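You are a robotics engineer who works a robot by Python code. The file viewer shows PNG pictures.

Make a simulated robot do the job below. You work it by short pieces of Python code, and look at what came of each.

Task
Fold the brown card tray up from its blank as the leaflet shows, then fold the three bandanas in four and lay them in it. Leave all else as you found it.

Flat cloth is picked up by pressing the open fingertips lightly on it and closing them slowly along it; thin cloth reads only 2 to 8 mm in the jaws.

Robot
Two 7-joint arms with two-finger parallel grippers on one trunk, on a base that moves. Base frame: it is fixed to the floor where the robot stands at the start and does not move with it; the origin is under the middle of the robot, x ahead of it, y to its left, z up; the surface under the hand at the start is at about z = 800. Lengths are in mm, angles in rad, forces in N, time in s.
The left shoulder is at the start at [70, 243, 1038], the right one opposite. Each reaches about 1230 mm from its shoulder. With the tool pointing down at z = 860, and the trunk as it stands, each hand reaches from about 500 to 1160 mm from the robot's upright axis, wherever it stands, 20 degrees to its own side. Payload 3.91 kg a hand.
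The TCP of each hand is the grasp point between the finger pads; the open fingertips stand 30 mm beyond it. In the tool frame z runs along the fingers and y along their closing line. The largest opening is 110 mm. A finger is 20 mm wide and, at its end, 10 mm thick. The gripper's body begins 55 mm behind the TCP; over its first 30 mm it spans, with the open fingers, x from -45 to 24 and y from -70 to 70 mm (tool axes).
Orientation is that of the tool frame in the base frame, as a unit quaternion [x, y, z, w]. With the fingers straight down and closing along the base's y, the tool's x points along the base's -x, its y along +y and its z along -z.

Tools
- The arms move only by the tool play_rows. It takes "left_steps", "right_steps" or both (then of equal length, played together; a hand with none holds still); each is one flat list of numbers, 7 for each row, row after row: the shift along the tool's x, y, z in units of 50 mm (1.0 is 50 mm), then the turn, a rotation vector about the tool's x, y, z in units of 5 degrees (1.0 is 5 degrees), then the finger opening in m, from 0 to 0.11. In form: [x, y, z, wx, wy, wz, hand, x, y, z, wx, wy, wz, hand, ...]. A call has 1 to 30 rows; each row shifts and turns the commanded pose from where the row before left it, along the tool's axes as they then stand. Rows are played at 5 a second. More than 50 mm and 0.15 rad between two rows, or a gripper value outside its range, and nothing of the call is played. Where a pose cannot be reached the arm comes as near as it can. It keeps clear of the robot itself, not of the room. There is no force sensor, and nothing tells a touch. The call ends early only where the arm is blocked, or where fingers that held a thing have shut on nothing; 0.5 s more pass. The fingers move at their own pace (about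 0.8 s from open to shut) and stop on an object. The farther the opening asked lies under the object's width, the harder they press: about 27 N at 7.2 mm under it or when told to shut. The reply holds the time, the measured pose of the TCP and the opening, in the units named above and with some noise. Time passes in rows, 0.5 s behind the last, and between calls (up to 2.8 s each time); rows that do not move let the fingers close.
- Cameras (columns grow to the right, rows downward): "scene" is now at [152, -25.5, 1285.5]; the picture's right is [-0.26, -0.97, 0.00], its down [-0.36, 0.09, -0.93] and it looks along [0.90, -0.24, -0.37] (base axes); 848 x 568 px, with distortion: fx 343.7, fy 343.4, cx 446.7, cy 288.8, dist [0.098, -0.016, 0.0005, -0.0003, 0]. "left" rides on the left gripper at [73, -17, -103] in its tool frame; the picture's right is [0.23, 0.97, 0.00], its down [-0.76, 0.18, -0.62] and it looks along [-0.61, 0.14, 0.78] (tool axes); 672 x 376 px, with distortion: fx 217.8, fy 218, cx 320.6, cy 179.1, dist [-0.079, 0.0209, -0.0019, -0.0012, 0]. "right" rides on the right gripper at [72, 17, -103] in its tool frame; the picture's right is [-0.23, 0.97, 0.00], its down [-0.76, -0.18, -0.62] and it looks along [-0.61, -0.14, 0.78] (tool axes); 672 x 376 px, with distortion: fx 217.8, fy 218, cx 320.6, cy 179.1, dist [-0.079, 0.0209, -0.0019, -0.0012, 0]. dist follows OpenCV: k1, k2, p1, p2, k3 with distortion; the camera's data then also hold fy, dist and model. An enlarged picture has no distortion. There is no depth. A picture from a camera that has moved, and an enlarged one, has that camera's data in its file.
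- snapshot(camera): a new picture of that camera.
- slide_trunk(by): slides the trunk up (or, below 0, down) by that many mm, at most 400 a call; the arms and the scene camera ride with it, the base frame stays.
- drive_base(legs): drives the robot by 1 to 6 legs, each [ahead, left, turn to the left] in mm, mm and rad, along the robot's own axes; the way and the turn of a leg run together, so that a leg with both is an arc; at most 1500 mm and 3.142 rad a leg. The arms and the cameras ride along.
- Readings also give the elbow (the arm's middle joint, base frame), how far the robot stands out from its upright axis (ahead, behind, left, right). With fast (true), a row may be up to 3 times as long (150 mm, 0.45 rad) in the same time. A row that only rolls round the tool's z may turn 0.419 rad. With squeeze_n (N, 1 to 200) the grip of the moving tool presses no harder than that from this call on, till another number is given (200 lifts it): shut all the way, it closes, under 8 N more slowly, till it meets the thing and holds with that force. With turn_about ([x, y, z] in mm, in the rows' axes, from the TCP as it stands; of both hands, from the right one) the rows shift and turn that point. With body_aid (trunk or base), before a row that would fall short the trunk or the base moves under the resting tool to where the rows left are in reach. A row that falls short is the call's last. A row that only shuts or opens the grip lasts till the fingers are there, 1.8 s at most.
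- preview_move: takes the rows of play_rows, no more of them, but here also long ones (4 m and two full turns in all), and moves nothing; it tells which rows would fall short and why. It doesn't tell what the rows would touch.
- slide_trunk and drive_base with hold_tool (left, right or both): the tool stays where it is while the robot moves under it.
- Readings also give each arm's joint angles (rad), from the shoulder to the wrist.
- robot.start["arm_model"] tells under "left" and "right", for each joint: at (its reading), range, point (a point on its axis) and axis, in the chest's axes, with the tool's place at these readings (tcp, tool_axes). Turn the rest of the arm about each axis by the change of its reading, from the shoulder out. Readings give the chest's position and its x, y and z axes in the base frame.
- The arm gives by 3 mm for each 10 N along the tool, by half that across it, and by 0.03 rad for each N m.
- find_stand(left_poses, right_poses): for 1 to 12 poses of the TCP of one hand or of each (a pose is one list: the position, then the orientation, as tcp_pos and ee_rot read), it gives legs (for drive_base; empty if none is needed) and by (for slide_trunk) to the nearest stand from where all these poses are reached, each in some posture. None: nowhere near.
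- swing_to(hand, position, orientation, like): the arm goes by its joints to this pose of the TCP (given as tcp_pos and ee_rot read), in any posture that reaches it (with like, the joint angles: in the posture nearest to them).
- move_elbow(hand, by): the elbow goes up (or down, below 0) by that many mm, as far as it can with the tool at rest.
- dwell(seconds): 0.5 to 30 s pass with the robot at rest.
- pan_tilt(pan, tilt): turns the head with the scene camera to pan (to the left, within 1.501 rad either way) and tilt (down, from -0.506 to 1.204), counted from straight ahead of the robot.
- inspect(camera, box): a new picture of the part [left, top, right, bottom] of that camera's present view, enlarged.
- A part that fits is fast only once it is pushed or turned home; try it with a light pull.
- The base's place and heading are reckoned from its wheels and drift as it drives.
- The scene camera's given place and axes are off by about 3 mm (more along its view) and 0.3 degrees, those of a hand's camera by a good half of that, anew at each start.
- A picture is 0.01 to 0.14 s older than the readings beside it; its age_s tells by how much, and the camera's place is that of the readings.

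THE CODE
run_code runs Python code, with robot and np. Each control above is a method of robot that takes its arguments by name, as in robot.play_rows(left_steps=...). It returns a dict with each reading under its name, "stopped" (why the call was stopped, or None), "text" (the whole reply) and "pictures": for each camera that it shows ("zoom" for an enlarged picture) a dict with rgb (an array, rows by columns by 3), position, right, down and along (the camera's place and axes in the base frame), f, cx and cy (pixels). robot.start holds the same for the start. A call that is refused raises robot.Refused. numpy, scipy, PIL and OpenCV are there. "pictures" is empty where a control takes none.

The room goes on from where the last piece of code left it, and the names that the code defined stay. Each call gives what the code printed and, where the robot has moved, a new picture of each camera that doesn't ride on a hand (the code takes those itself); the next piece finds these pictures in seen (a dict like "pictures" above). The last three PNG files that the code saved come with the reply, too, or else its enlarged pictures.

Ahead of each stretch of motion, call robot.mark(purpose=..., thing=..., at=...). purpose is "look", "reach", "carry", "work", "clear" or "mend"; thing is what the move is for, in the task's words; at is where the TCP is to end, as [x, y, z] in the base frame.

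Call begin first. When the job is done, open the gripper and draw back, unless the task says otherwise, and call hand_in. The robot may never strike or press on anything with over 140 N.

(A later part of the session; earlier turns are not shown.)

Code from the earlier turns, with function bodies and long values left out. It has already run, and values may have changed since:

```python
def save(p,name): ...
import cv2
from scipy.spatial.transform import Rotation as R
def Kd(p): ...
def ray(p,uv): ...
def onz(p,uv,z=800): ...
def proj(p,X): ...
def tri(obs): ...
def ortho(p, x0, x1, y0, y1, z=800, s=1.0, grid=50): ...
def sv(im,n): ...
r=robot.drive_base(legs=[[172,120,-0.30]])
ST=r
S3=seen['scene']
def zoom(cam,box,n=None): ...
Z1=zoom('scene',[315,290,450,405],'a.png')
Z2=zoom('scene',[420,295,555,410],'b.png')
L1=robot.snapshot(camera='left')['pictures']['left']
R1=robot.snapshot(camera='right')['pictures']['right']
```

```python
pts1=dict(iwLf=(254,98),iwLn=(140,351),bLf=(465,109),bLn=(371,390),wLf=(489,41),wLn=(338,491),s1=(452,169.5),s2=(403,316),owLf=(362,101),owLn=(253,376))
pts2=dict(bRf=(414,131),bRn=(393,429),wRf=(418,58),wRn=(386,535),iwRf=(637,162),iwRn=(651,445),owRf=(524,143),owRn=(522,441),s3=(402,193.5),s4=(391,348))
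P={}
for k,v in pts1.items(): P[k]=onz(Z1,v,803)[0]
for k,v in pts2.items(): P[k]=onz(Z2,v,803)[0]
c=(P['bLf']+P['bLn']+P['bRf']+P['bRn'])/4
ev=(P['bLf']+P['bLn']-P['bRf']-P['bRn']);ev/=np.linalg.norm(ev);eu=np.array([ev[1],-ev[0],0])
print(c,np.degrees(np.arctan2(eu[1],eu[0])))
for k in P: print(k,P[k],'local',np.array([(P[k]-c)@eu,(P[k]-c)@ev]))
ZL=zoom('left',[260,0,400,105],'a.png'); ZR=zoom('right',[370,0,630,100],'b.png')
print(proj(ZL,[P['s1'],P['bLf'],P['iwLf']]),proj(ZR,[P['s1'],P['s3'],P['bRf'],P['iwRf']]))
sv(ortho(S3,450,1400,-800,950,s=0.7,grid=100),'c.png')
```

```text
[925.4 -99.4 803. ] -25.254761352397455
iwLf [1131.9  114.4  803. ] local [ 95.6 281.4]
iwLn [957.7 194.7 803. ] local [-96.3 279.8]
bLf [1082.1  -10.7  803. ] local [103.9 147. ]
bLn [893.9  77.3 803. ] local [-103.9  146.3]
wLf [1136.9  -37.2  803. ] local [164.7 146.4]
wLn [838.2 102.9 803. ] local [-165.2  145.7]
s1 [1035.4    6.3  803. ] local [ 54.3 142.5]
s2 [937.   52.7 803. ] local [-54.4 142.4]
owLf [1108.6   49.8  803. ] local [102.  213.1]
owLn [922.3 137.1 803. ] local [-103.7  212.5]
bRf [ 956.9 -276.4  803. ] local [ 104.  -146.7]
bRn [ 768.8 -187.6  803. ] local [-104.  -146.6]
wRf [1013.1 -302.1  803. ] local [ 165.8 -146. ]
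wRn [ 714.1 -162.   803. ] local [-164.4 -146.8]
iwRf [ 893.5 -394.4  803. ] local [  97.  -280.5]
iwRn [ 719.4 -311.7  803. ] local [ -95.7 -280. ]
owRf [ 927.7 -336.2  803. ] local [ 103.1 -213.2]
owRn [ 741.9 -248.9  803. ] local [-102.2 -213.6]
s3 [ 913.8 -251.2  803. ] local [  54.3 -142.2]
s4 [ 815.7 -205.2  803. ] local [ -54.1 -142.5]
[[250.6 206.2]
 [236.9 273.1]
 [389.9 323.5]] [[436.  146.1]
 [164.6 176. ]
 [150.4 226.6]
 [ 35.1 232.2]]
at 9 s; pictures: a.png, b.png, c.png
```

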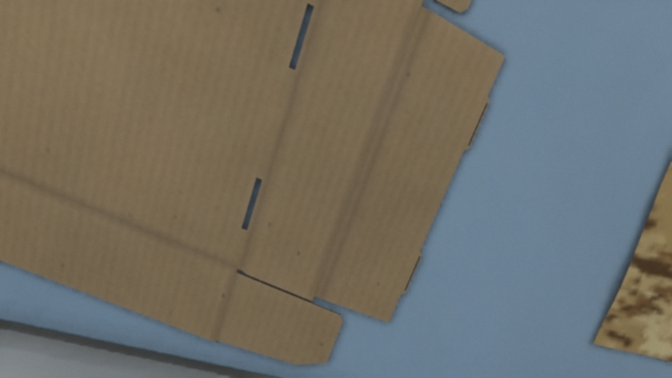

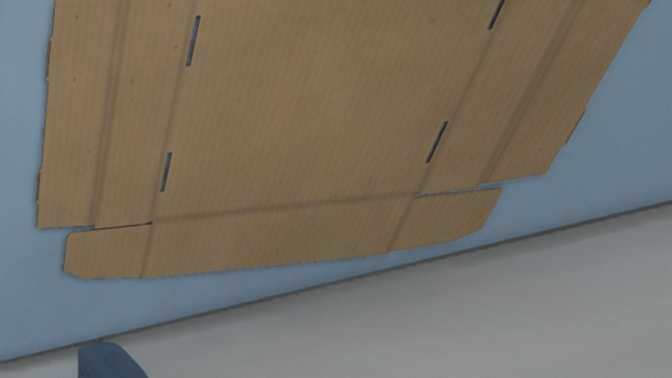

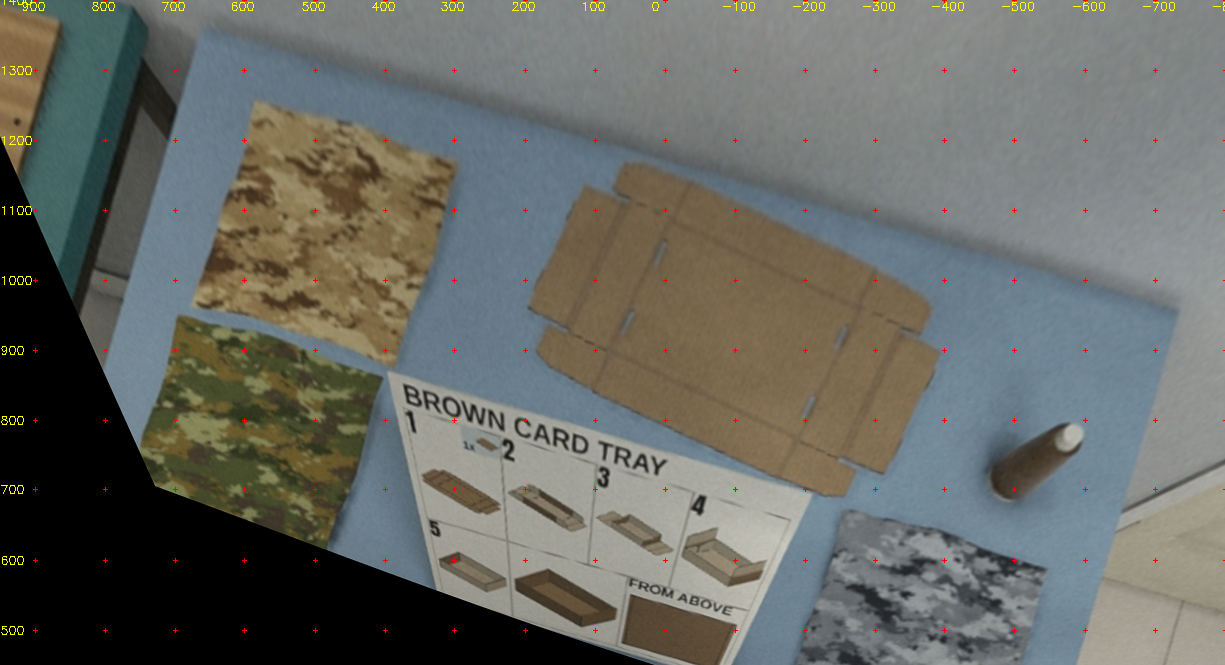

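```python
AM=robot.start['arm_model']
def chest(st):
    A=np.array(st['chest axes'],float).T; U,_,V=np.linalg.svd(A); return np.array(st['chest position'],float),U@V
def fk(h,q,st):
    m=AM[h]; Rr=np.eye(3); t=np.zeros(3); pts=[];axs=[]
    for i in range(7):
        p=np.array(m['point'][i]);a=np.array(m['axis'][i]);a=a/np.linalg.norm(a)
        pts.append(Rr@p+t);axs.append(Rr@a)
        Ri=R.from_rotvec(a*(q[i]-m['at'][i])).as_matrix()
        t=t+Rr@(p-Ri@p);Rr=Rr@Ri
    cp,cR=chest(st)
    T=np.array(m['tool_axes']).T;U,_,V=np.linalg.svd(T);T=U@V
    return cR@(Rr@np.array(m['tcp'])+t)+cp, cR@Rr@T, np.array(pts)@cR.T+cp, np.array(axs)@cR.T
def ik(h,q,p,Rm,st,it=30):
    q=np.array(q,float);rg=np.array(AM[h]['range'])
    for _ in range(it):
        x,Rx,pts,axs=fk(h,q,st)
        e=np.r_[(p-x)/300,R.from_matrix(Rm@Rx.T).as_rotvec()]
        if np.linalg.norm(e)<1e-4:break
        J=np.vstack([np.cross(axs,x-pts).T/300,axs.T])
        q=np.clip(q+J.T@np.linalg.solve(J@J.T+1e-4*np.eye(6),e),rg[:,0],rg[:,1])
    return q,np.linalg.norm(e)
def meas(h,st=None):
    st=st or ST
    return np.array(st[h+'_tcp_pos'],float),R.from_quat(st[h+'_ee_rot']).as_matrix(),float(st[h+'_finger_gap'])
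for h in ('left','right'):
    x,Rx,pts,_=fk(h,ST[h+'_joint angles'],ST); print(h,x,meas(h)[0],pts[3],ST[h+'_elbow'])
print(ST['left_tcp_pos'],ST['left_ee_rot'])
# blank frame
BF=dict(c=np.array([925.4,-99.4,800.]),yaw=np.radians(-25.25))
def Rz(a): return R.from_euler('z',a).as_matrix()
def W(a,b,z): return BF['c']+Rz(BF['yaw'])@np.array([a,b,z],float)
def Lc(p): return (np.array(p,float)-BF['c'])@Rz(BF['yaw'])
RD=np.diag([-1.,1,-1])
def O(yaw=0,ra=0,rb=0):
    # tool down, turned by yaw deg in the blank frame, then tilted about blank a / b axes
    return Rz(BF['yaw'])@R.from_rotvec(np.radians([ra,rb,0])).as_matrix()@Rz(np.radians(yaw))@RD
CMD={h:list(meas(h)) for h in ('left','right')}
for h in CMD: CMD[h][2]=0.110
def torows(start,poses):
    p,Rm=start[0],start[1];out=[]
    for q,Rq,g in poses:
        out+=list(Rm.T@(q-p)/50)+list(R.from_matrix(Rm.T@Rq).as_rotvec()/np.radians(5))+[float(np.clip(g,0,0.11))]
        p,Rm=q,Rq
    return [float(v) for v in out]
def path(start,wps,n=None,vmax=40,wmax=0.13,rnd=40,ease=True):
    # wps: (pos,R,gap in m); corners are rounded, speed eased at the ends
    K=[start]+list(wps);dense=[]
    from scipy.ndimage import gaussian_filter1d
    for A,B in zip(K[:-1],K[1:]):
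        rv=R.from_matrix(A[1].T@B[1]).as_rotvec()
        L=max(np.linalg.norm(B[0]-A[0]),np.linalg.norm(rv)/wmax*vmax,1);m=int(np.ceil(L))
        for s in np.arange(m)/m: dense.append((A[0]+s*(B[0]-A[0]),A[1]@R.from_rotvec(s*rv).as_matrix(),A[2]+s*(B[2]-A[2])))
    dense.append(K[-1])
    Pp=np.array([d[0] for d in dense]);Q=R.from_matrix(np.array([d[1] for d in dense])).as_quat();G=np.array([d[2] for d in dense])
    for i in range(1,len(Q)):
        if Q[i]@Q[i-1]<0:Q[i]*=-1
    X=np.c_[Pp,Q]
    if rnd and len(wps)>1:
        k=min(int(2*rnd),len(X)-1)
        Xp=np.vstack([2*X[0]-X[k:0:-1],X,2*X[-1]-X[-2:-k-2:-1]])
        X=gaussian_filter1d(Xp,rnd/2,axis=0,mode='nearest')[k:len(Xp)-k]; X[0]=np.r_[Pp[0],Q[0]];X[-1]=np.r_[Pp[-1],Q[-1]]
    N=len(X)-1
    if n is None: n=max(1,int(np.ceil(N/vmax+(1.5 if ease and N>vmax*0.5 else 0))))
    w=np.ones(n)
    if ease and n>=3:
        w[0]=0.5;w[-1]=0.35
        if n>=5:w[-2]=0.7
    s=np.cumsum(w)/w.sum()*N;out=[]
    for si in s:
        x=np.array([np.interp(si,np.arange(N+1),X[:,j]) for j in range(7)])
        out.append((x[:3],R.from_quat(x[3:]).as_matrix(),float(np.interp(si,np.arange(N+1),G))))
    out[-1]=(np.array(K[-1][0],float),K[-1][1],K[-1][2])
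    return out
UN=np.array([0.961,-0.276,0]);VN=np.array([0.276,0.961,0])
LEAF=dict(top=[np.array([686,280,1067.]),np.array([572,-128,1067.])],bot=[np.array([540,322,800.]),np.array([428,-88,800.])])
def leafpts():
    a,b=LEAF['top'];c_,d=LEAF['bot']
    return np.array([(a*(1-s)+b*s)*t+(c_*(1-s)+d*s)*(1-t) for s in np.linspace(0,1,30) for t in np.linspace(0,1,12)])
def handpts(p,Rm,g):
    g=g*1000;L=[]
    for s in(-1,1):
        for z in (30,15,0,-20,-40,-55):
            for x in(-10,10):
                for y in (g/2,g/2+(10 if z>0 else 15)):L.append((x,s*y,z))
    for x in(-45,-10,24):
        for y in np.linspace(-70,70,8):
            for z in(-55,-80,-110):L.append((x,y,z))
    for x in(55,95):
        for y in(-40,0,40):
            for z in(-90,-135):L.append((x,y,z))
    for z in(-130,-160,-190,-220,-245):
        for a in np.linspace(0,6.28,10,endpoint=False):L.append((52*np.cos(a),52*np.sin(a),z))
    return np.array(L)@Rm.T+p
from scipy.spatial.distance import cdist
def check(left=None,right=None,st=None,verbose=True):
    st=st or ST; n=len(left or right);res={};LP=leafpts()
    q={h:np.array(st[h+'_joint angles']) for h in('left','right')};seq={'left':left,'right':right}
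    mn=dict(wall=1e9,leafL=1e9,leafR=1e9,hands=1e9,arms=1e9,err=0)
    for i in range(n):
        hp={};ap={}
        for h in q:
            ps=seq[h][i] if seq[h] else CMD[h]
            q[h],e=ik(h,q[h],ps[0],ps[1],st);mn['err']=max(mn['err'],e*300)
            pts=fk(h,q[h],st)[2];hp[h]=handpts(*ps)
            ap[h]=np.vstack([np.linspace(pts[1],pts[3],12),np.linspace(pts[3],pts[5],16)])
            mn['wall']=min(mn['wall'],WALLU-(hp[h]@UN).max(),WALLU-60-(ap[h]@UN).max())
            k='leafL' if h=='left' else 'leafR'
            mn[k]=min(mn[k],cdist(hp[h],LP).min(),cdist(ap[h],LP).min()-65)
        mn['hands']=min(mn['hands'],cdist(hp['left'],hp['right']).min())
        mn['arms']=min(mn['arms'],cdist(ap['left'],ap['right']).min()-115)
    if verbose:
        print(n,'rows',{k:round(float(v)) for k,v in mn.items()})
        for h in q: print(' ',h,'q',[round(float(v),2) for v in q[h]],'elbow',fk(h,q[h],st)[2][3])
    return mn
WALLU=1143
def pad(seq,n,last): 
    seq=list(seq or []); l=seq[-1] if seq else tuple(last); return seq+[l]*(n-len(seq))
def preview(left=None,right=None):
    kw={}
    if left:kw['left_steps']=torows(CMD['left'],left)
    if right:kw['right_steps']=torows(CMD['right'],right)
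    print(robot.preview_move(**kw)['text'])
# approach
lp=path(CMD['left'],[(W(95,80,130),O(-90,0,3),0.11),(W(119,62,62),O(-90,0,3),0.11)],n=17)
rp=path(CMD['right'],[(W(0,-110,130),O(0),0.11),(W(0,-75,62),O(0),0.11)],n=17)
check(lp,rp);preview(lp,rp)
print(Lc(CMD['left'][0]),Lc(CMD['right'][0]))
Rm=O(-90,0,3);print('tips',[Lc(W(119,62,62)+Rm@np.array([0,s*55,30])) for s in(-1,1)])
```

```text
left [1010.8   48.7 1353.4] [1019.4   45.2 1345.1] [ 826.6  507.8 1462.6] [823.0, 510.0, 1463.0]
right [ 751.2 -523.  1387. ] [ 760.3 -527.5 1378.6] [ 284.  -683.6 1490.7] [280.0, -682.0, 1491.0]
[1019.4, 45.2, 1345.1] [0.154, 0.988, 0.001, -0.002]
17 rows {'wall': 20, 'leafL': 140, 'leafR': 209, 'hands': 23, 'arms': 73, 'err': 0}
  left q [1.27, 0.39, -1.72, 1.19, 1.43, -1.26, -0.86] elbow [ 849.3  315.8 1227.7]
  right q [1.37, 0.44, -1.94, 1.58, -1.77, 1.12, -1.78] elbow [ 592.6 -499.4 1275.1]
every row is in reach
[ 23.3 170.9 545.1] [  33.3 -457.6  578.6]
tips [array([62.5, 62. , 34.9]), array([172.4,  62. ,  29.2])]
at 9 s; pictures: scene
```

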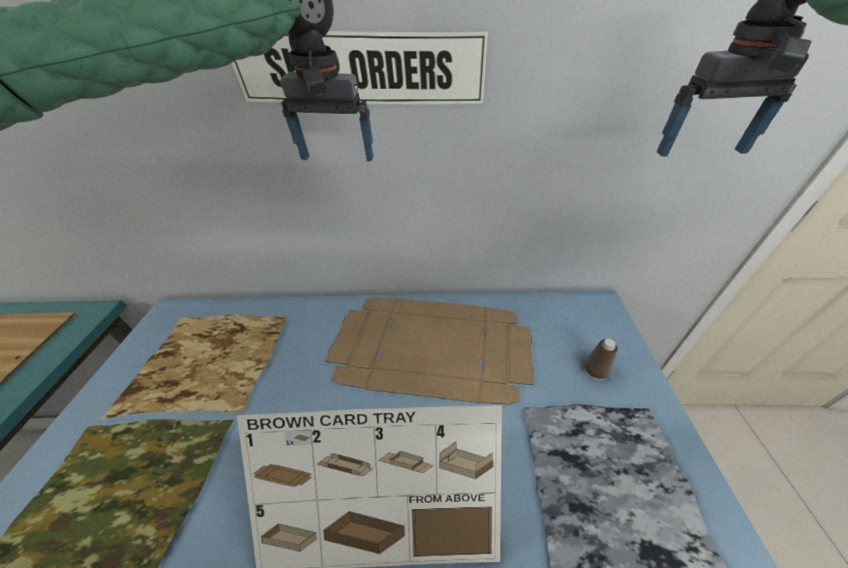

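```python
LOG=[]
def go(left=None,right=None,quiet=False,**kw):
    global ST
    n=max(len(left or []),len(right or []))
    if left: left=pad(left,n,CMD['left'])
    if right: right=pad(right,n,CMD['right'])
    for i in range(0,n,30):
        k=dict(kw)
        if left:k['left_steps']=torows(CMD['left'],left[i:i+30])
        if right:k['right_steps']=torows(CMD['right'],right[i:i+30])
        r=robot.play_rows(**k);ST=r;LOG.append(r['text'])
        for h,s in(('left',left),('right',right)):
            if s:CMD[h]=list(s[i:i+30][-1])
        if r['stopped']:
            print('STOPPED',r['stopped']);print(r['text']);break
    if not quiet: rep()
    return r
def rep():
    for h in('left','right'):
        p,Rm,g=meas(h);d=(p-CMD[h][0])@Rz(BF['yaw']);e=np.degrees(R.from_matrix(Rm@CMD[h][1].T).as_rotvec()@Rz(BF['yaw']))
        print(h,'loc',Lc(p),'dev',d,'rot',e,'gap',g,'q',[round(v,2) for v in ST[h+'_joint angles']],'elb',ST[h+'_elbow'])
    print('t',ST['t'],'chest',ST['chest position'])
def snap(c,n=None):
    p=robot.snapshot(camera=c)['pictures'][c]
    if n: sv(p['rgb'],n)
    return p
robot.mark(purpose='reach',thing='brown card tray blank: base and far long wall',at=W(119,62,62).tolist())
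r=go(lp,rp)
print(r['text'],r['pictures'].keys())
L2=snap('left','a.png');R2=snap('right','b.png')
```

```text
left loc [118.4  62.6  63.8] dev [-0.6  0.6  1.8] rot [-0.1  0.   0.1] gap 110.1 q [1.28, 0.41, -1.72, 1.24, 1.43, -1.26, -0.83] elb [847.0, 328.0, 1236.0]
right loc [ -1.5 -73.8  64.6] dev [-1.5  1.2  2.6] rot [ 0.2 -0.2  0.3] gap 110.1 q [1.38, 0.45, -1.94, 1.62, -1.79, 1.13, -1.76] elb [585.0, -504.0, 1281.0]
t 13.9 chest [202.5, 87.8, 1386.0]
t: 13.9
left_tcp_pos: [1059.2, -93.3, 863.8]
left_ee_rot: [0.844, 0.536, -0.015, -0.022]
left_finger_gap: 110.1
left_joint angles: [1.281, 0.41, -1.724, 1.239, 1.426, -1.265, -0.831]
left_elbow: [847.0, 328.0, 1236.0]
right_tcp_pos: [892.6, -165.5, 864.6]
right_ee_rot: [0.216, 0.976, 0.001, 0.002]
right_finger_gap: 110.1
right_joint angles: [1.384, 0.452, -1.939, 1.623, -1.794, 1.129, -1.761]
right_elbow: [585.0, -504.0, 1281.0]
left joints allow a turn about the tool's z of: [2.094, -3.84]
right joints allow a turn about the tool's z of: [4.887, -1.222]
trunk travel left (down, up): [-832.0, 108.0]
robot x, y, heading: [185.8, 93.4, -0.311]
stands out: [960.0, 270.0, 520.0, 540.0]
chest position: [202.5, 87.8, 1386.0]
chest axes: [[0.9528, -0.3035, -0.0117], [0.3035, 0.9528, -0.0001], [0.0112, -0.0035, 0.9999]]
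head pan, tilt: [0.0, 0.749] dict_keys([])
at 14 s; pictures: scene, a.png, b.png
```

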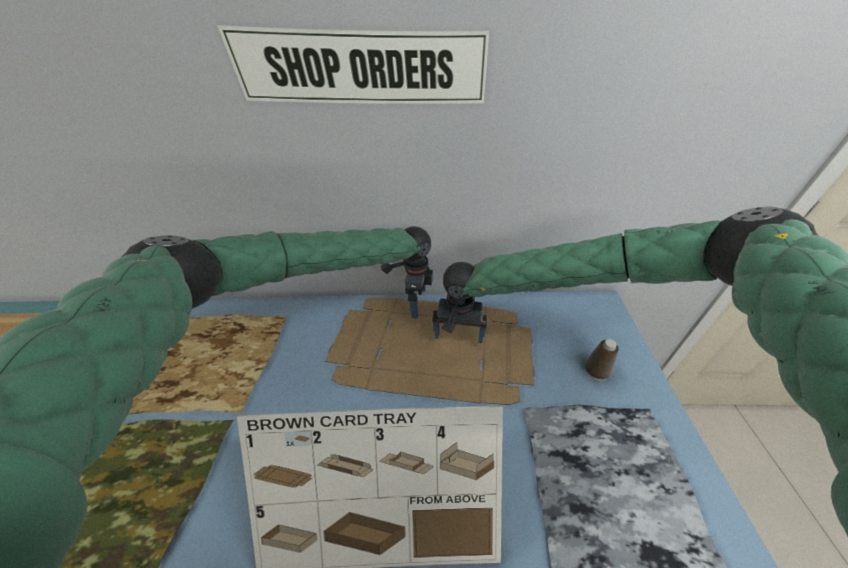

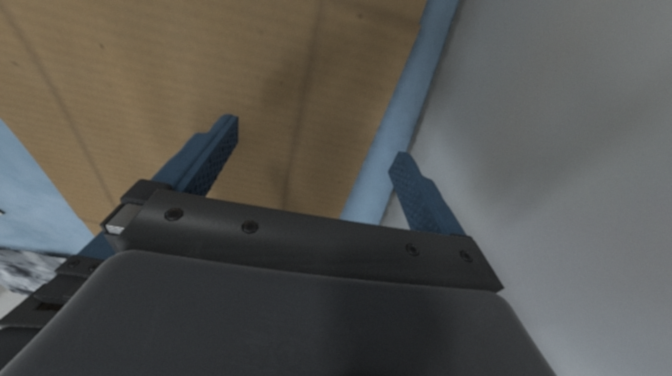

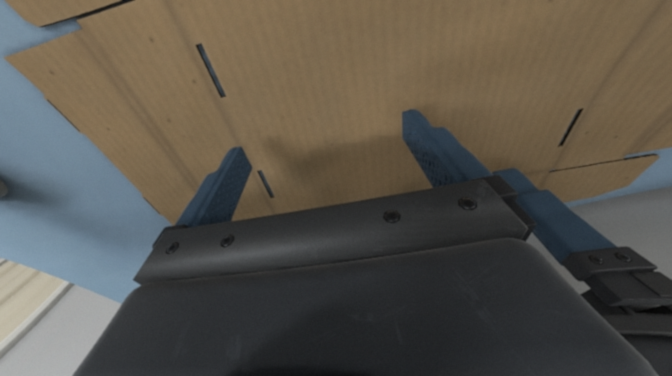

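```python
r=robot.snapshot(camera='left');print(r['text'][:600]); 
def upd(r):
    global ST
    if 'left_tcp_pos' in r: ST={**ST,**{k:v for k,v in r.items() if k!='pictures'}}
upd(r);rep()
HB,HA,HW=146.5,104.,61.3
def boxlines(th=None,z0=3.):
    th={**dict(F=0,N=0,eLF=0,eLN=0,eRF=0,eRN=0,L=0,R=0,Ls=0,Rs=0,Li=0,Ri=0),**(th or {})};Ls={}
    Ls['base']=[(HA,HB,z0),(HA,-HB,z0),(-HA,-HB,z0),(-HA,HB,z0),(HA,HB,z0)]
    for sa in(1,-1):
        for sb in(1,-1): Ls['slot%d%d'%(sa,sb)]=[(sa*36,sb*140.3,z0),(sa*72.6,sb*140.3,z0),(sa*72.6,sb*144.5,z0),(sa*36,sb*144.5,z0),(sa*36,sb*140.3,z0)]
    for k,sa in(('F',1),('N',-1)):
        t=np.radians(th[k]);d=np.array([sa*np.cos(t),0,np.sin(t)]);nn=np.array([-sa*np.sin(t),0,np.cos(t)]);o=np.array([sa*HA,0,z0]);eb=np.array([0,1.,0])
        Ls[k]=[o+eb*HB,o+eb*HB+d*HW,o-eb*HB+d*HW,o-eb*HB]
        for e,sb in(('L',1),('R',-1)):
            f=np.radians(th['e'+e+k]);dd=sb*eb*np.cos(f)+nn*np.sin(f);oo=o+sb*eb*(HB-1.5)
            Ls['e'+e+k]=[oo+d*s+dd*l for s,l in[(1.5,0),(1.5,95),(5,98),(44,98),(55.5,73.5),(60,0),(1.5,0)]]
    for k,sb in(('L',1),('R',-1)):
        o=np.array([0,sb*HB,z0]);t=0;ea=np.array([1.,0,0])
        for nm,l,w in((k,60.5,103),(k+'s',7,103),(k+'i',66,96.3)):
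            t+=np.radians(th[nm]);d=np.array([0,sb*np.cos(t),np.sin(t)])
            Ls['p'+nm]=[o+ea*w,o+ea*w+d*l,o-ea*w+d*l,o-ea*w,o+ea*w];o=o+d*l
    return Ls
def overlay(p,th=None,s=2,extra=None,only=None):
    im=cv2.resize(p['rgb'],None,fx=s,fy=s,interpolation=cv2.INTER_CUBIC)
    for k,L in boxlines(th).items():
        if only and k not in only: continue
        L=np.array(L,float)
        for A,B in zip(L[:-1],L[1:]):
            uv=(proj(p,[W(*x) for x in np.linspace(A,B,12)])+.5)*s-.5
            if np.abs(uv).max()<4000: cv2.polylines(im,[np.round(uv*16).astype(np.int32)],False,(255,0,0),1,cv2.LINE_AA,4)
    for X in (extra or []):
        uv=(proj(p,X)[0]+.5)*s-.5; cv2.drawMarker(im,tuple(int(round(v)) for v in uv),(255,255,0),cv2.MARKER_CROSS,9,1)
    return im
def tips(h):
    p,Rm,g=meas(h);return [p+Rm@np.array([x,s*(g/2+y),30]) for s in(-1,1) for x in(-10,10) for y in(0,10)]
L2=snap('left');R2=snap('right')
sv(overlay(L2,extra=tips('left')),'a.png');sv(overlay(R2,extra=tips('right')),'b.png')
Z=zoom('scene',[370,270,530,380]);sv(overlay(Z,s=1,extra=tips('left')+tips('right')),'c.png')
```

```text
taken
left loc [118.4  62.6  63.8] dev [-0.6  0.6  1.8] rot [-0.1  0.   0.1] gap 110.1 q [1.28, 0.41, -1.72, 1.24, 1.43, -1.26, -0.83] elb [847.0, 328.0, 1236.0]
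right loc [ -1.5 -73.8  64.6] dev [-1.5  1.2  2.6] rot [ 0.2 -0.2  0.3] gap 110.1 q [1.38, 0.45, -1.94, 1.62, -1.79, 1.13, -1.76] elb [585.0, -504.0, 1281.0]
t 13.9 chest [202.5, 87.8, 1386.0]
at 14 s; pictures: a.png, b.png, c.png
```

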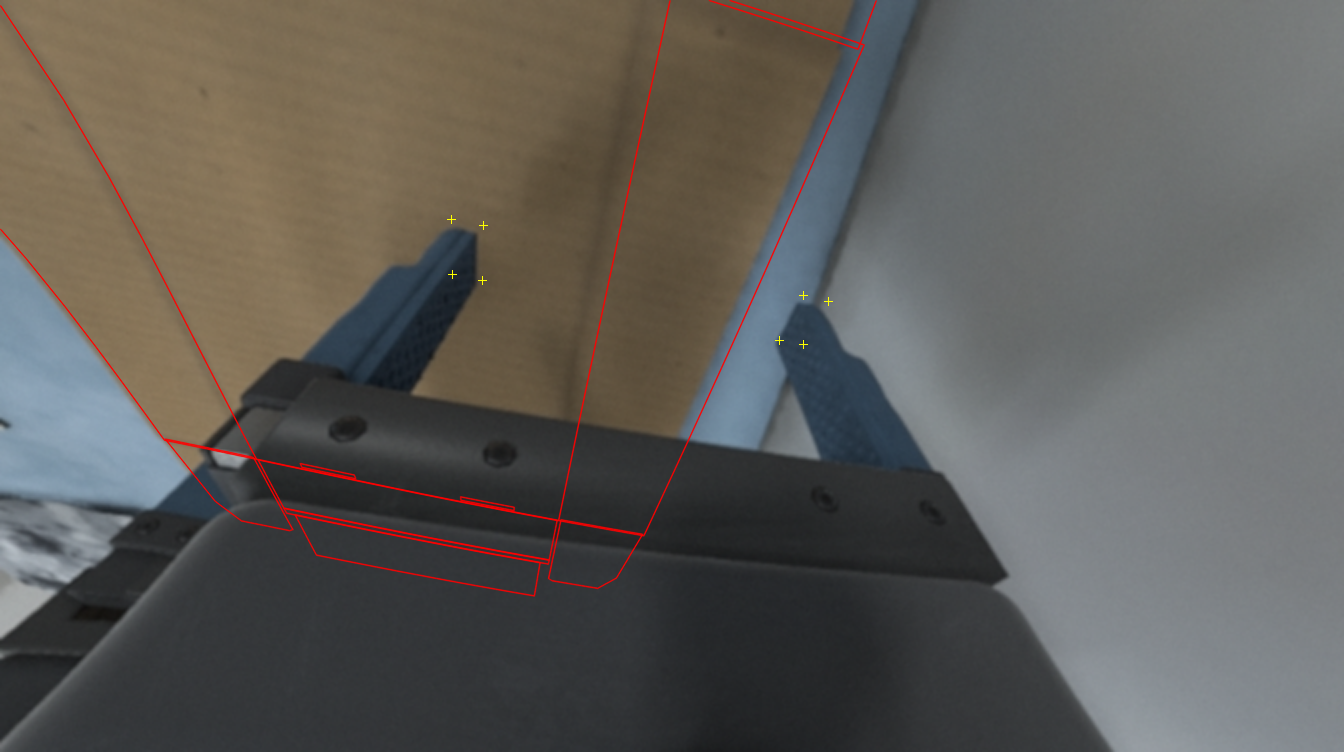

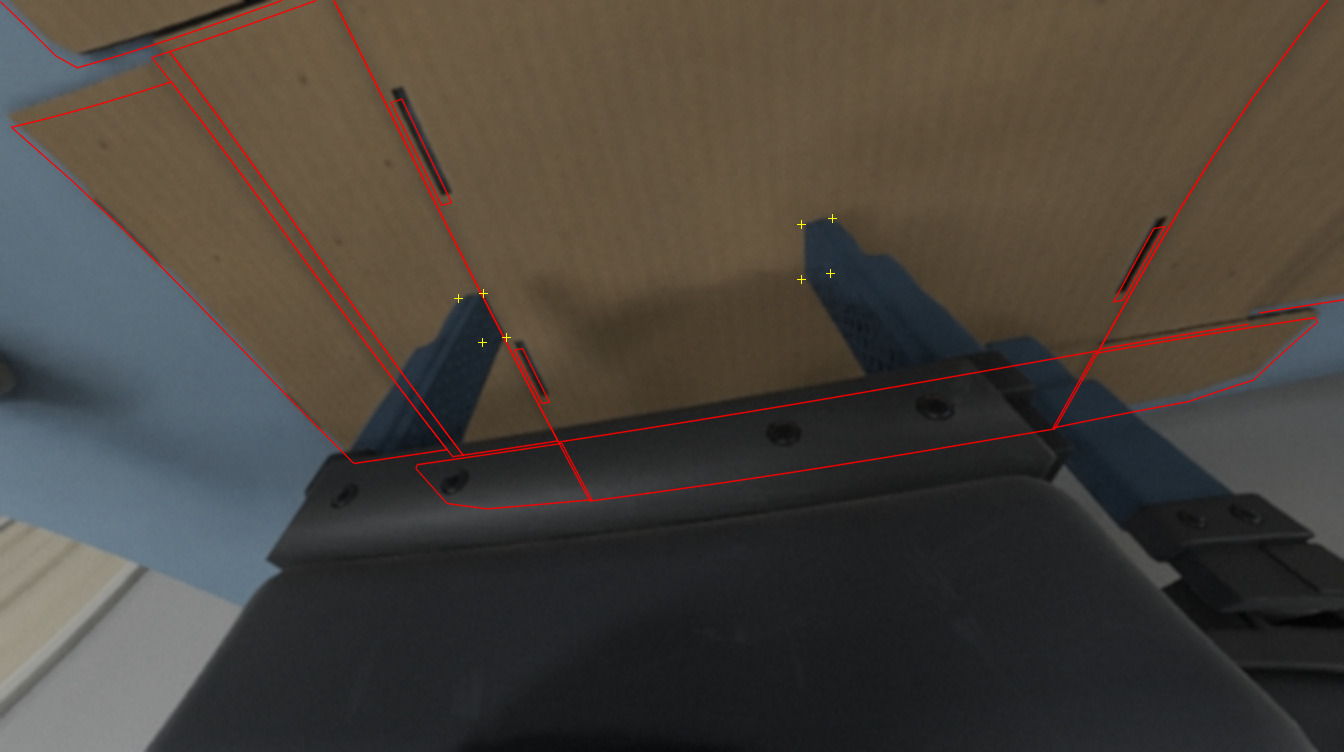

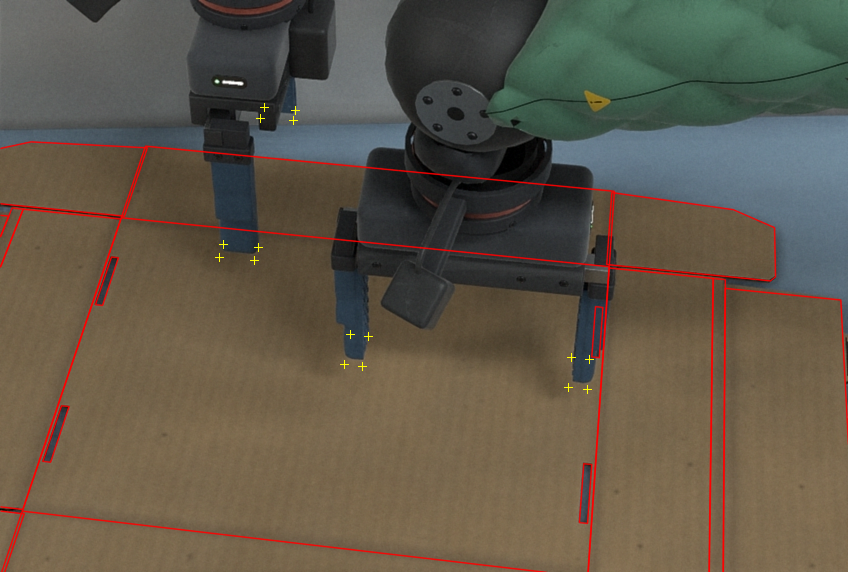

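```python
ZS1=Z
ZL1=zoom('left',[190,70,450,215]);ZL2=zoom('left',[270,0,470,112]);ZL3=zoom('left',[0,0,260,230])
ZR1=zoom('right',[190,30,450,205]);ZR2=zoom('right',[0,0,200,112]);ZR3=zoom('right',[500,90,672,200])
def up(p,s=1.5): return cv2.resize(p['rgb'],None,fx=s,fy=s,interpolation=cv2.INTER_CUBIC)
def stack(ps,n):
    w=max(p['rgb'].shape[1] for p in ps); 
    sv(np.vstack([np.pad(p['rgb'],((0,0),(0,w-p['rgb'].shape[1]),(0,0))) for p in ps]),n);print([p['rgb'].shape for p in ps])
stack([ZL1,ZL2,ZL3],'a.png');stack([ZR1,ZR2,ZR3],'b.png');sv(ZS1['rgb'],'c.png')
```

```text
[(378, 672, 3), (378, 672, 3), (378, 672, 3)]
[(378, 672, 3), (378, 672, 3), (378, 672, 3)]
at 14 s; pictures: a.png, b.png, c.png
```

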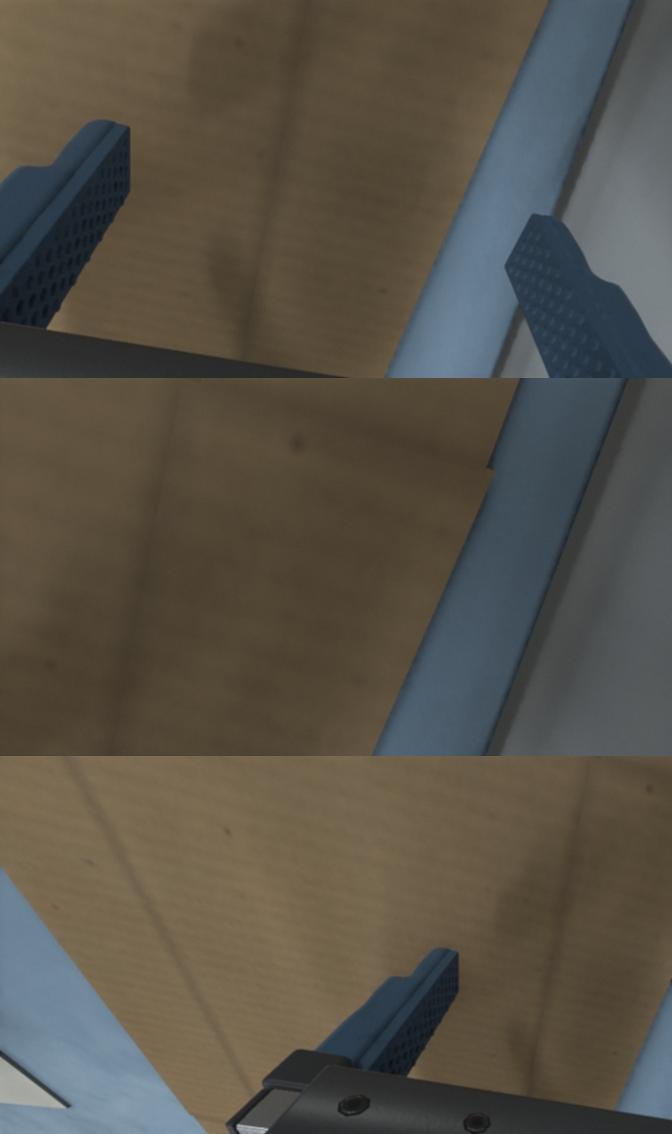

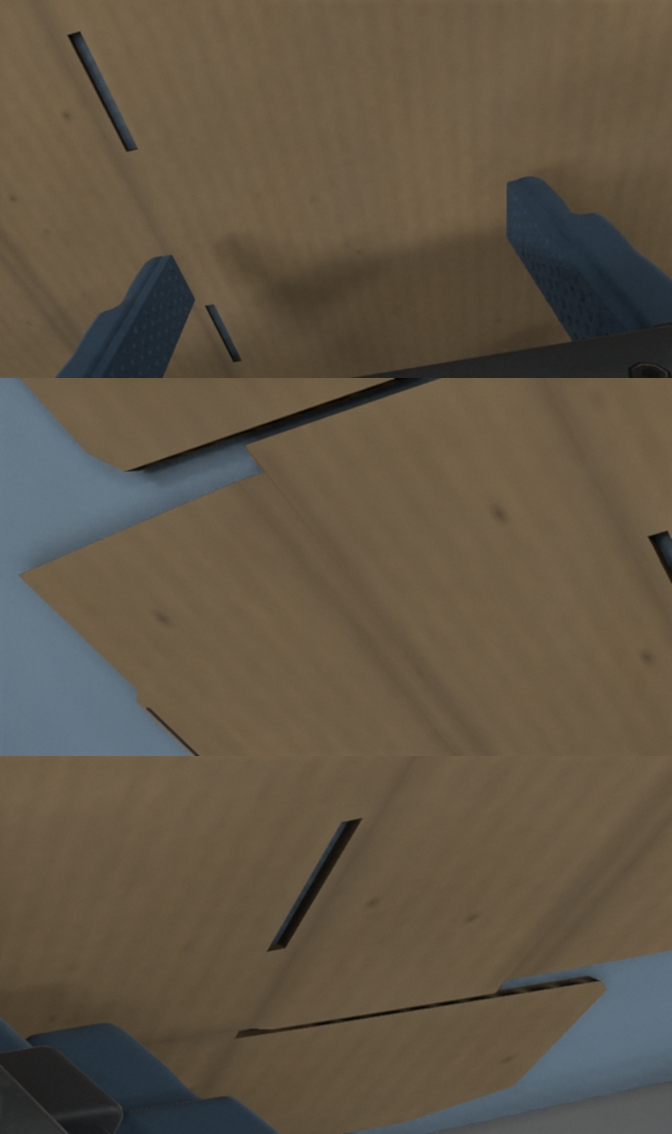

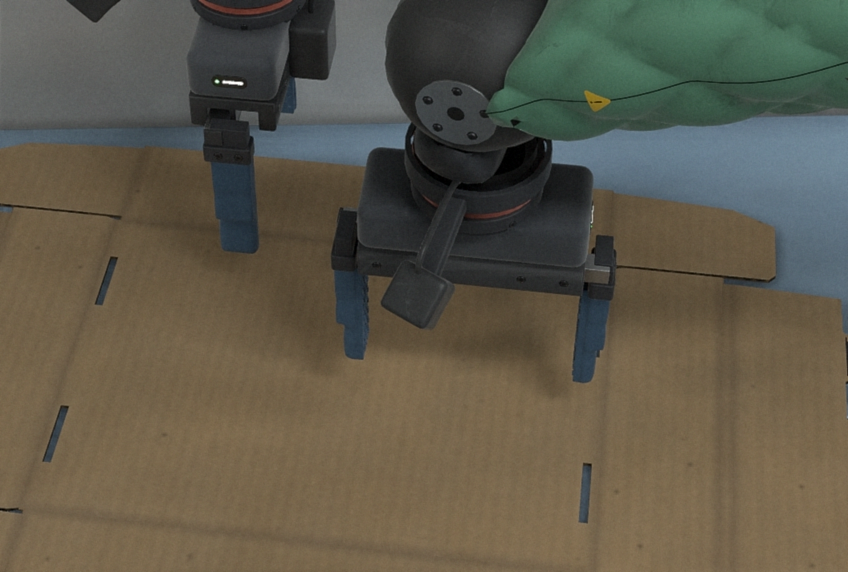

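```python
from scipy.optimize import least_squares
def corr(p,d):
    M=np.array([p['right'],p['down'],p['along']],float).T
    q=dict(p);q['position']=np.array(p['position'],float)+M@d[:3];M2=M@R.from_rotvec(d[3:]).as_matrix()
    q['right'],q['down'],q['along']=M2[:,0],M2[:,1],M2[:,2];return q
mL,mR=meas('left'),meas('right')
def tp(m,x,y,z): return m[0]+m[1]@np.array([x,y,z],float)
def model(D):
    sa,sb,sl,ia,ib,ha,hw,hb=D
    M=dict(s1=(sa,sb),s2=(-sa,sb),s3=(sa,-sb),s4=(-sa,-sb),iwLf=(ia,ib),iwLn=(-ia,ib),iwRf=(ia,-ib),iwRn=(-ia,-ib),wLf=(ha+hw,hb),wLn=(-ha-hw,hb),wRf=(ha+hw,-hb),wRn=(-ha-hw,-hb),
      s4o=(-sa-sl,-sb),s4i=(-sa+sl,-sb),s3i=(sa-sl,-sb),s3o=(sa+sl,-sb),s1i=(sa-sl,sb),s1o=(sa+sl,sb))
    return M
OB=[('scene',Z1,dict(iwLf=(254,98),iwLn=(140,351),wLf=(489,41),wLn=(338,491),s1=(452,169.5),s2=(403,316)),1.5),
('scene',Z2,dict(wRf=(418,58),wRn=(386,535),iwRf=(637,162),iwRn=(651,445),s3=(402,193.5),s4=(391,348)),1.5),
('scene',ZS1,dict(s1=(107,281),s2=(56,433.5),s4=(585.5,493)),1.5),
('left',ZL,dict(s1=(251.5,203.5),s2=(301,37),iwLf=(390,321),iwLn=(505,55),wLf=(217,341)),2),
('right',ZR,dict(s3=(166,172),s4=(193,41),s1=(437,142),iwRf=(38,228),iwLf=(546,174)),2),
('left',ZL2,dict(wLf=(494,93)),2),
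('right',ZR1,dict(s4o=(74,34),s4i=(132,150),s3i=(210,305.5),s3o=(237,361)),1.5),
('right',ZR2,dict(iwRn=(19,197)),2),('right',ZR3,dict(s1i=(352,64),s1o=(276,194)),2)]
LN=[(ZL1,[(303,10),(246,350)],1,0),(ZL1,[(549,0),(386,377)],1,1),(ZL2,[(373,377)],1,1),(ZL3,[(70,4),(250,336)],-1,0),(ZL3,[(0,112),(209,377)],-1,1)]
def res(x):
    d=dict(scene=x[0:6],left=x[6:12],right=x[12:18]);c=x[18:21];yaw=x[21];D=x[22:30];hw_,zt=x[30:32];M=model(D);o=[]
    for cam,p,ob,sg in OB:
        q=corr(p,d[cam])
        for k,uv in ob.items(): o+=list((proj(q,c+Rz(yaw)@np.array([*M[k],0]))[0]-uv)/sg)
    for p,uvs,s,e in LN:
        X=(onz(corr(p,d['left']),uvs,c[2])-c)@Rz(yaw); o+=list((X[:,0]-s*(D[5]+e*D[6]))/(0.6 if e else 1.))
    for cam,p,m,obs in(('left',ZL1,mL,[(130,127),(130,189),(532,214),(505,266)]),('right',ZR1,mR,[(172,256),(195,299),(507,183),(507,237)])):
        q=corr(p,d[cam])
        for (xx,yy),uv in zip([(1,-55),(-1,-55),(1,55),(-1,55)],obs): o+=list((proj(q,tp(m,xx*hw_,yy,zt))[0]-uv)/1.5)
    q=corr(ZS1,d['scene'])
    for X,uv in((tp(mR,9.5,60,29.5),(355,358.5)),(tp(mR,9.5,-60,29.5),(582.5,381.5)),(tp(mL,0,-64,29.5),(239,251.5))): o+=list((proj(q,X)[0]-uv)/2.5)
    o+=list(d['scene']/[3,3,4,.005,.005,.005])+list(d['left']/[1.8,1.8,2.5,.003,.003,.003])+list(d['right']/[1.8,1.8,2.5,.003,.003,.003])+[(hw_-10)/.5,(zt-30)/.4,(D[5]-104)/1]
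    return np.array(o)
x0=np.r_[np.zeros(18),925.4,-99.4,803,np.radians(-25.25),54.3,142.4,18.3,96.3,280,104,61.3,146.3,10,30]
s=least_squares(res,x0,x_scale=np.r_[[1,1,1,.002,.002,.002]*3,1,1,1,.002,[1]*10]);x=s.x
sd=np.sqrt(np.diag(np.linalg.inv(s.jac.T@s.jac)))
print('rms',np.sqrt(np.mean(s.fun**2)),np.abs(s.fun).max())
for i,k in enumerate(('scene','left','right')):print(k,x[6*i:6*i+3],np.degrees(x[6*i+3:6*i+6]).round(2).tolist())
print('c',x[18:21],sd[18:21],'yaw',np.degrees(x[21]),'D',x[22:30],x[30:])
CAL=dict(scene=x[0:6],left=x[6:12],right=x[12:18])
```

```text
rms 0.7277154701850603 3.324329142232993
scene [-1.5  1.7  5.4] [-0.11, 0.04, 0.03]
left [ 2.4 -2.3 -0.1] [-0.03, -0.29, -0.02]
right [-0.9  0.2  1. ] [0.01, 0.09, -0.04]
c [922.7 -98.1 802.2] [0.3 0.3 0.6] yaw -25.19460589656356 D [ 53.8 141.3  18.2  95.3 278.4 102.1  61.8 144.8] [ 9.3 29.8]
at 14 s; pictures: none, as the robot has not moved
```

```python
_zoom,_snap=zoom,snap
def zoom(cam,box,n=None): return corr(_zoom(cam,box,n),CAL[cam])
def snap(c,n=None): return corr(_snap(c,n),CAL[c])
BF=dict(c=np.array([922.7,-98.1,799.5]),yaw=np.radians(-25.2))
HB,HA,HW=145.,102.2,61.7
def boxlines(th=None,z0=2.8):
    th={**dict(F=0,N=0,eLF=0,eLN=0,eRF=0,eRN=0,L=0,R=0,Ls=0,Rs=0,Li=0,Ri=0),**(th or {})};Ls={}
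    Ls['base']=[(HA,HB,z0),(HA,-HB,z0),(-HA,-HB,z0),(-HA,HB,z0),(HA,HB,z0)]
    for sa in(1,-1):
        for sb in(1,-1): Ls['slot%d%d'%(sa,sb)]=[(sa*35.6,sb*139.3,z0),(sa*72,sb*139.3,z0),(sa*72,sb*143.3,z0),(sa*35.6,sb*143.3,z0),(sa*35.6,sb*139.3,z0)]
    for k,sa in(('F',1),('N',-1)):
        t=np.radians(th[k]);d=np.array([sa*np.cos(t),0,np.sin(t)]);nn=np.array([-sa*np.sin(t),0,np.cos(t)]);o=np.array([sa*HA,0,z0]);eb=np.array([0,1.,0])
        Ls[k]=[o+eb*HB,o+eb*HB+d*HW,o-eb*HB+d*HW,o-eb*HB]
        for e,sb in(('L',1),('R',-1)):
            f=np.radians(th['e'+e+k]);dd=sb*eb*np.cos(f)+nn*np.sin(f);oo=o+sb*eb*(HB-1)
            Ls['e'+e+k]=[oo+d*s+dd*l for s,l in[(2,0),(2,94),(5.5,97.5),(44.5,97.5),(55.5,73),(60,0),(2,0)]]
    for k,sb in(('L',1),('R',-1)):
        o=np.array([0,sb*HB,z0]);t=0;ea=np.array([1.,0,0])
        for nm,l,w in((k,66.5,102),(k+'s',6,95.3),(k+'i',61,95.3)):
            t+=np.radians(th[nm]);d=np.array([0,sb*np.cos(t),np.sin(t)])
            Ls['p'+nm]=[o+ea*w,o+ea*w+d*l,o-ea*w+d*l,o-ea*w,o+ea*w];o=o+d*l
    return Ls
lp=path(CMD['left'],[(W(117,62,30.5),O(-90,0,3),0.11)],n=5)
rp=path(CMD['right'],[(W(0,-73,24.5),O(0),0.11)],n=5)
robot.mark(purpose='reach',thing='brown card tray blank: base and far long wall',at=W(117,62,33).tolist())
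r=go(lp,rp)
Lz=zoom('left',[300,80,460,200],'a.png');Rz_=zoom('right',[380,60,600,200],'b.png')
```

```text
left loc [115.9  62.1  33.7] dev [-1.1  0.1  3.2] rot [-0.1 -0.1  0.2] gap 109.8 q [1.24, 0.4, -1.73, 1.21, 1.41, -1.24, -0.84] elb [842.0, 322.0, 1217.0]
right loc [ -1.2 -72.5  33.6] dev [-1.2  0.5  9.1] rot [-0.  -0.4  0.2] gap 110.1 q [1.35, 0.43, -1.95, 1.58, -1.82, 1.1, -1.76] elb [587.0, -494.0, 1261.0]
t 15.1 chest [200.2, 88.4, 1386.5]
at 15 s; pictures: scene, a.png, b.png
```

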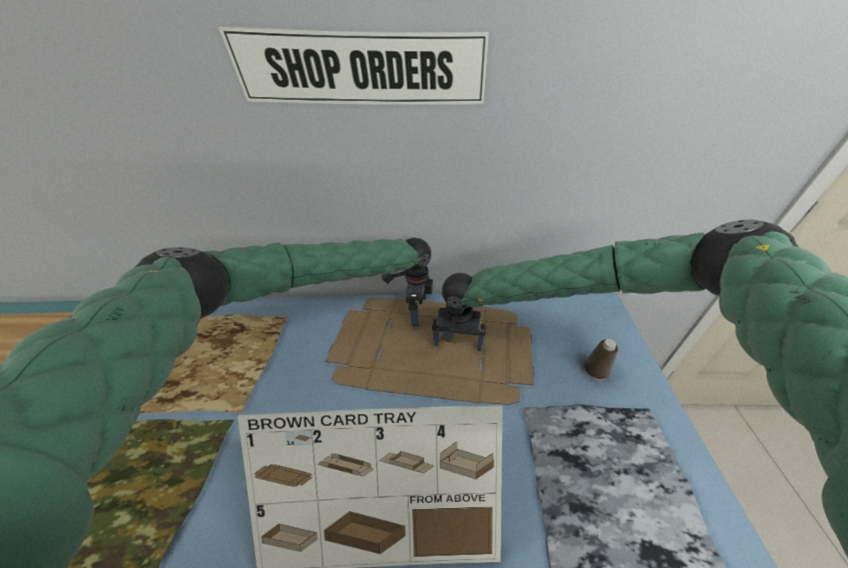

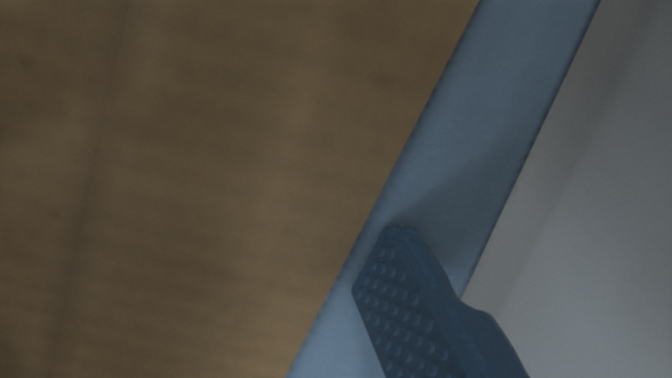

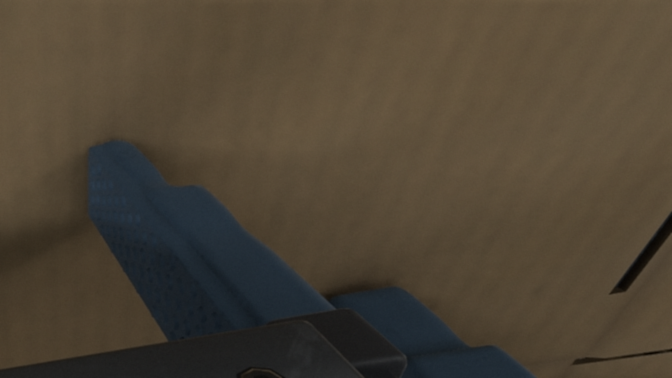

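```python
BF['c'][2]=800.
robot.mark(purpose='work',thing='far long wall of the brown card tray',at=W(117,62,33).tolist())
p=CMD['left'][0]+np.array([0,0,1.0])
r=go([(p,CMD['left'][1],0.080)]*4,squeeze_n=5)
Lz=zoom('left',[300,80,460,200],'a.png')
```

```text
left loc [116.9  63.2  32.4] dev [-0.1  1.2  1.4] rot [-0.1 -0.4  0.2] gap 95.0 q [1.24, 0.4, -1.72, 1.21, 1.4, -1.23, -0.84] elb [842.0, 324.0, 1217.0]
right loc [ -1.4 -72.5  33.1] dev [-1.4  0.5  9.1] rot [ 0.  -0.1  0.2] gap 110.1 q [1.35, 0.43, -1.95, 1.58, -1.82, 1.11, -1.77] elb [587.0, -495.0, 1261.0]
t 16.3 chest [200.6, 88.4, 1386.1]
at 17 s; pictures: scene, a.png
```

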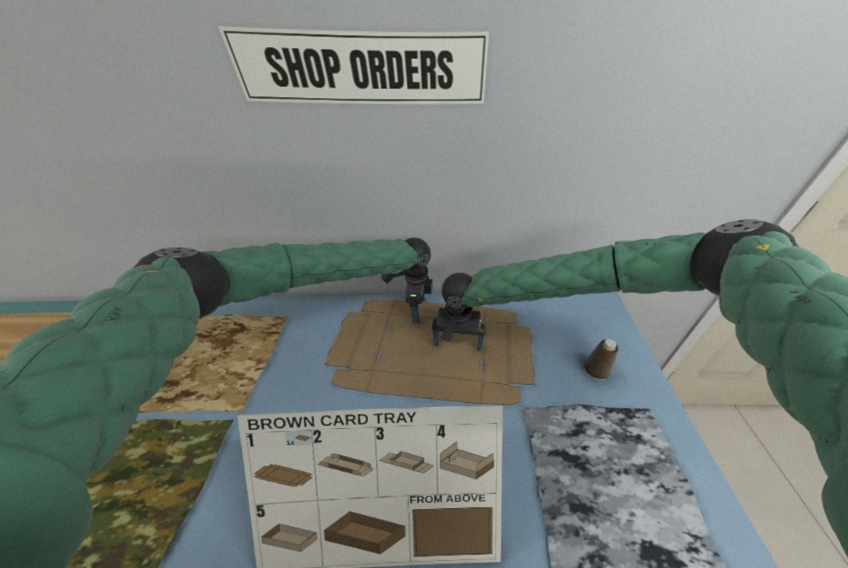

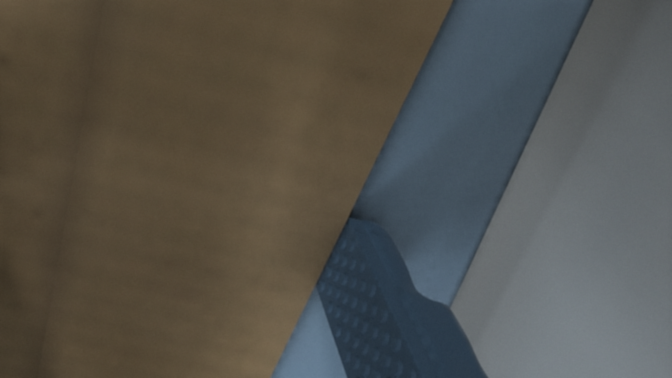

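```python
Z=zoom('scene',[315,270,545,420]);sv(overlay(Z,s=1.5),'a.png')
Rr=snap('right');sv(overlay(Rr),'b.png')
Lz=zoom('left',[300,80,460,200],'c.png')
print(Lc(onz(Lz,[(453,0),(272,377)],803)))
```

```text
[[160.5 120.7   3. ]
 [161.3  22.8   3. ]]
at 17 s; pictures: a.png, b.png, c.png
```

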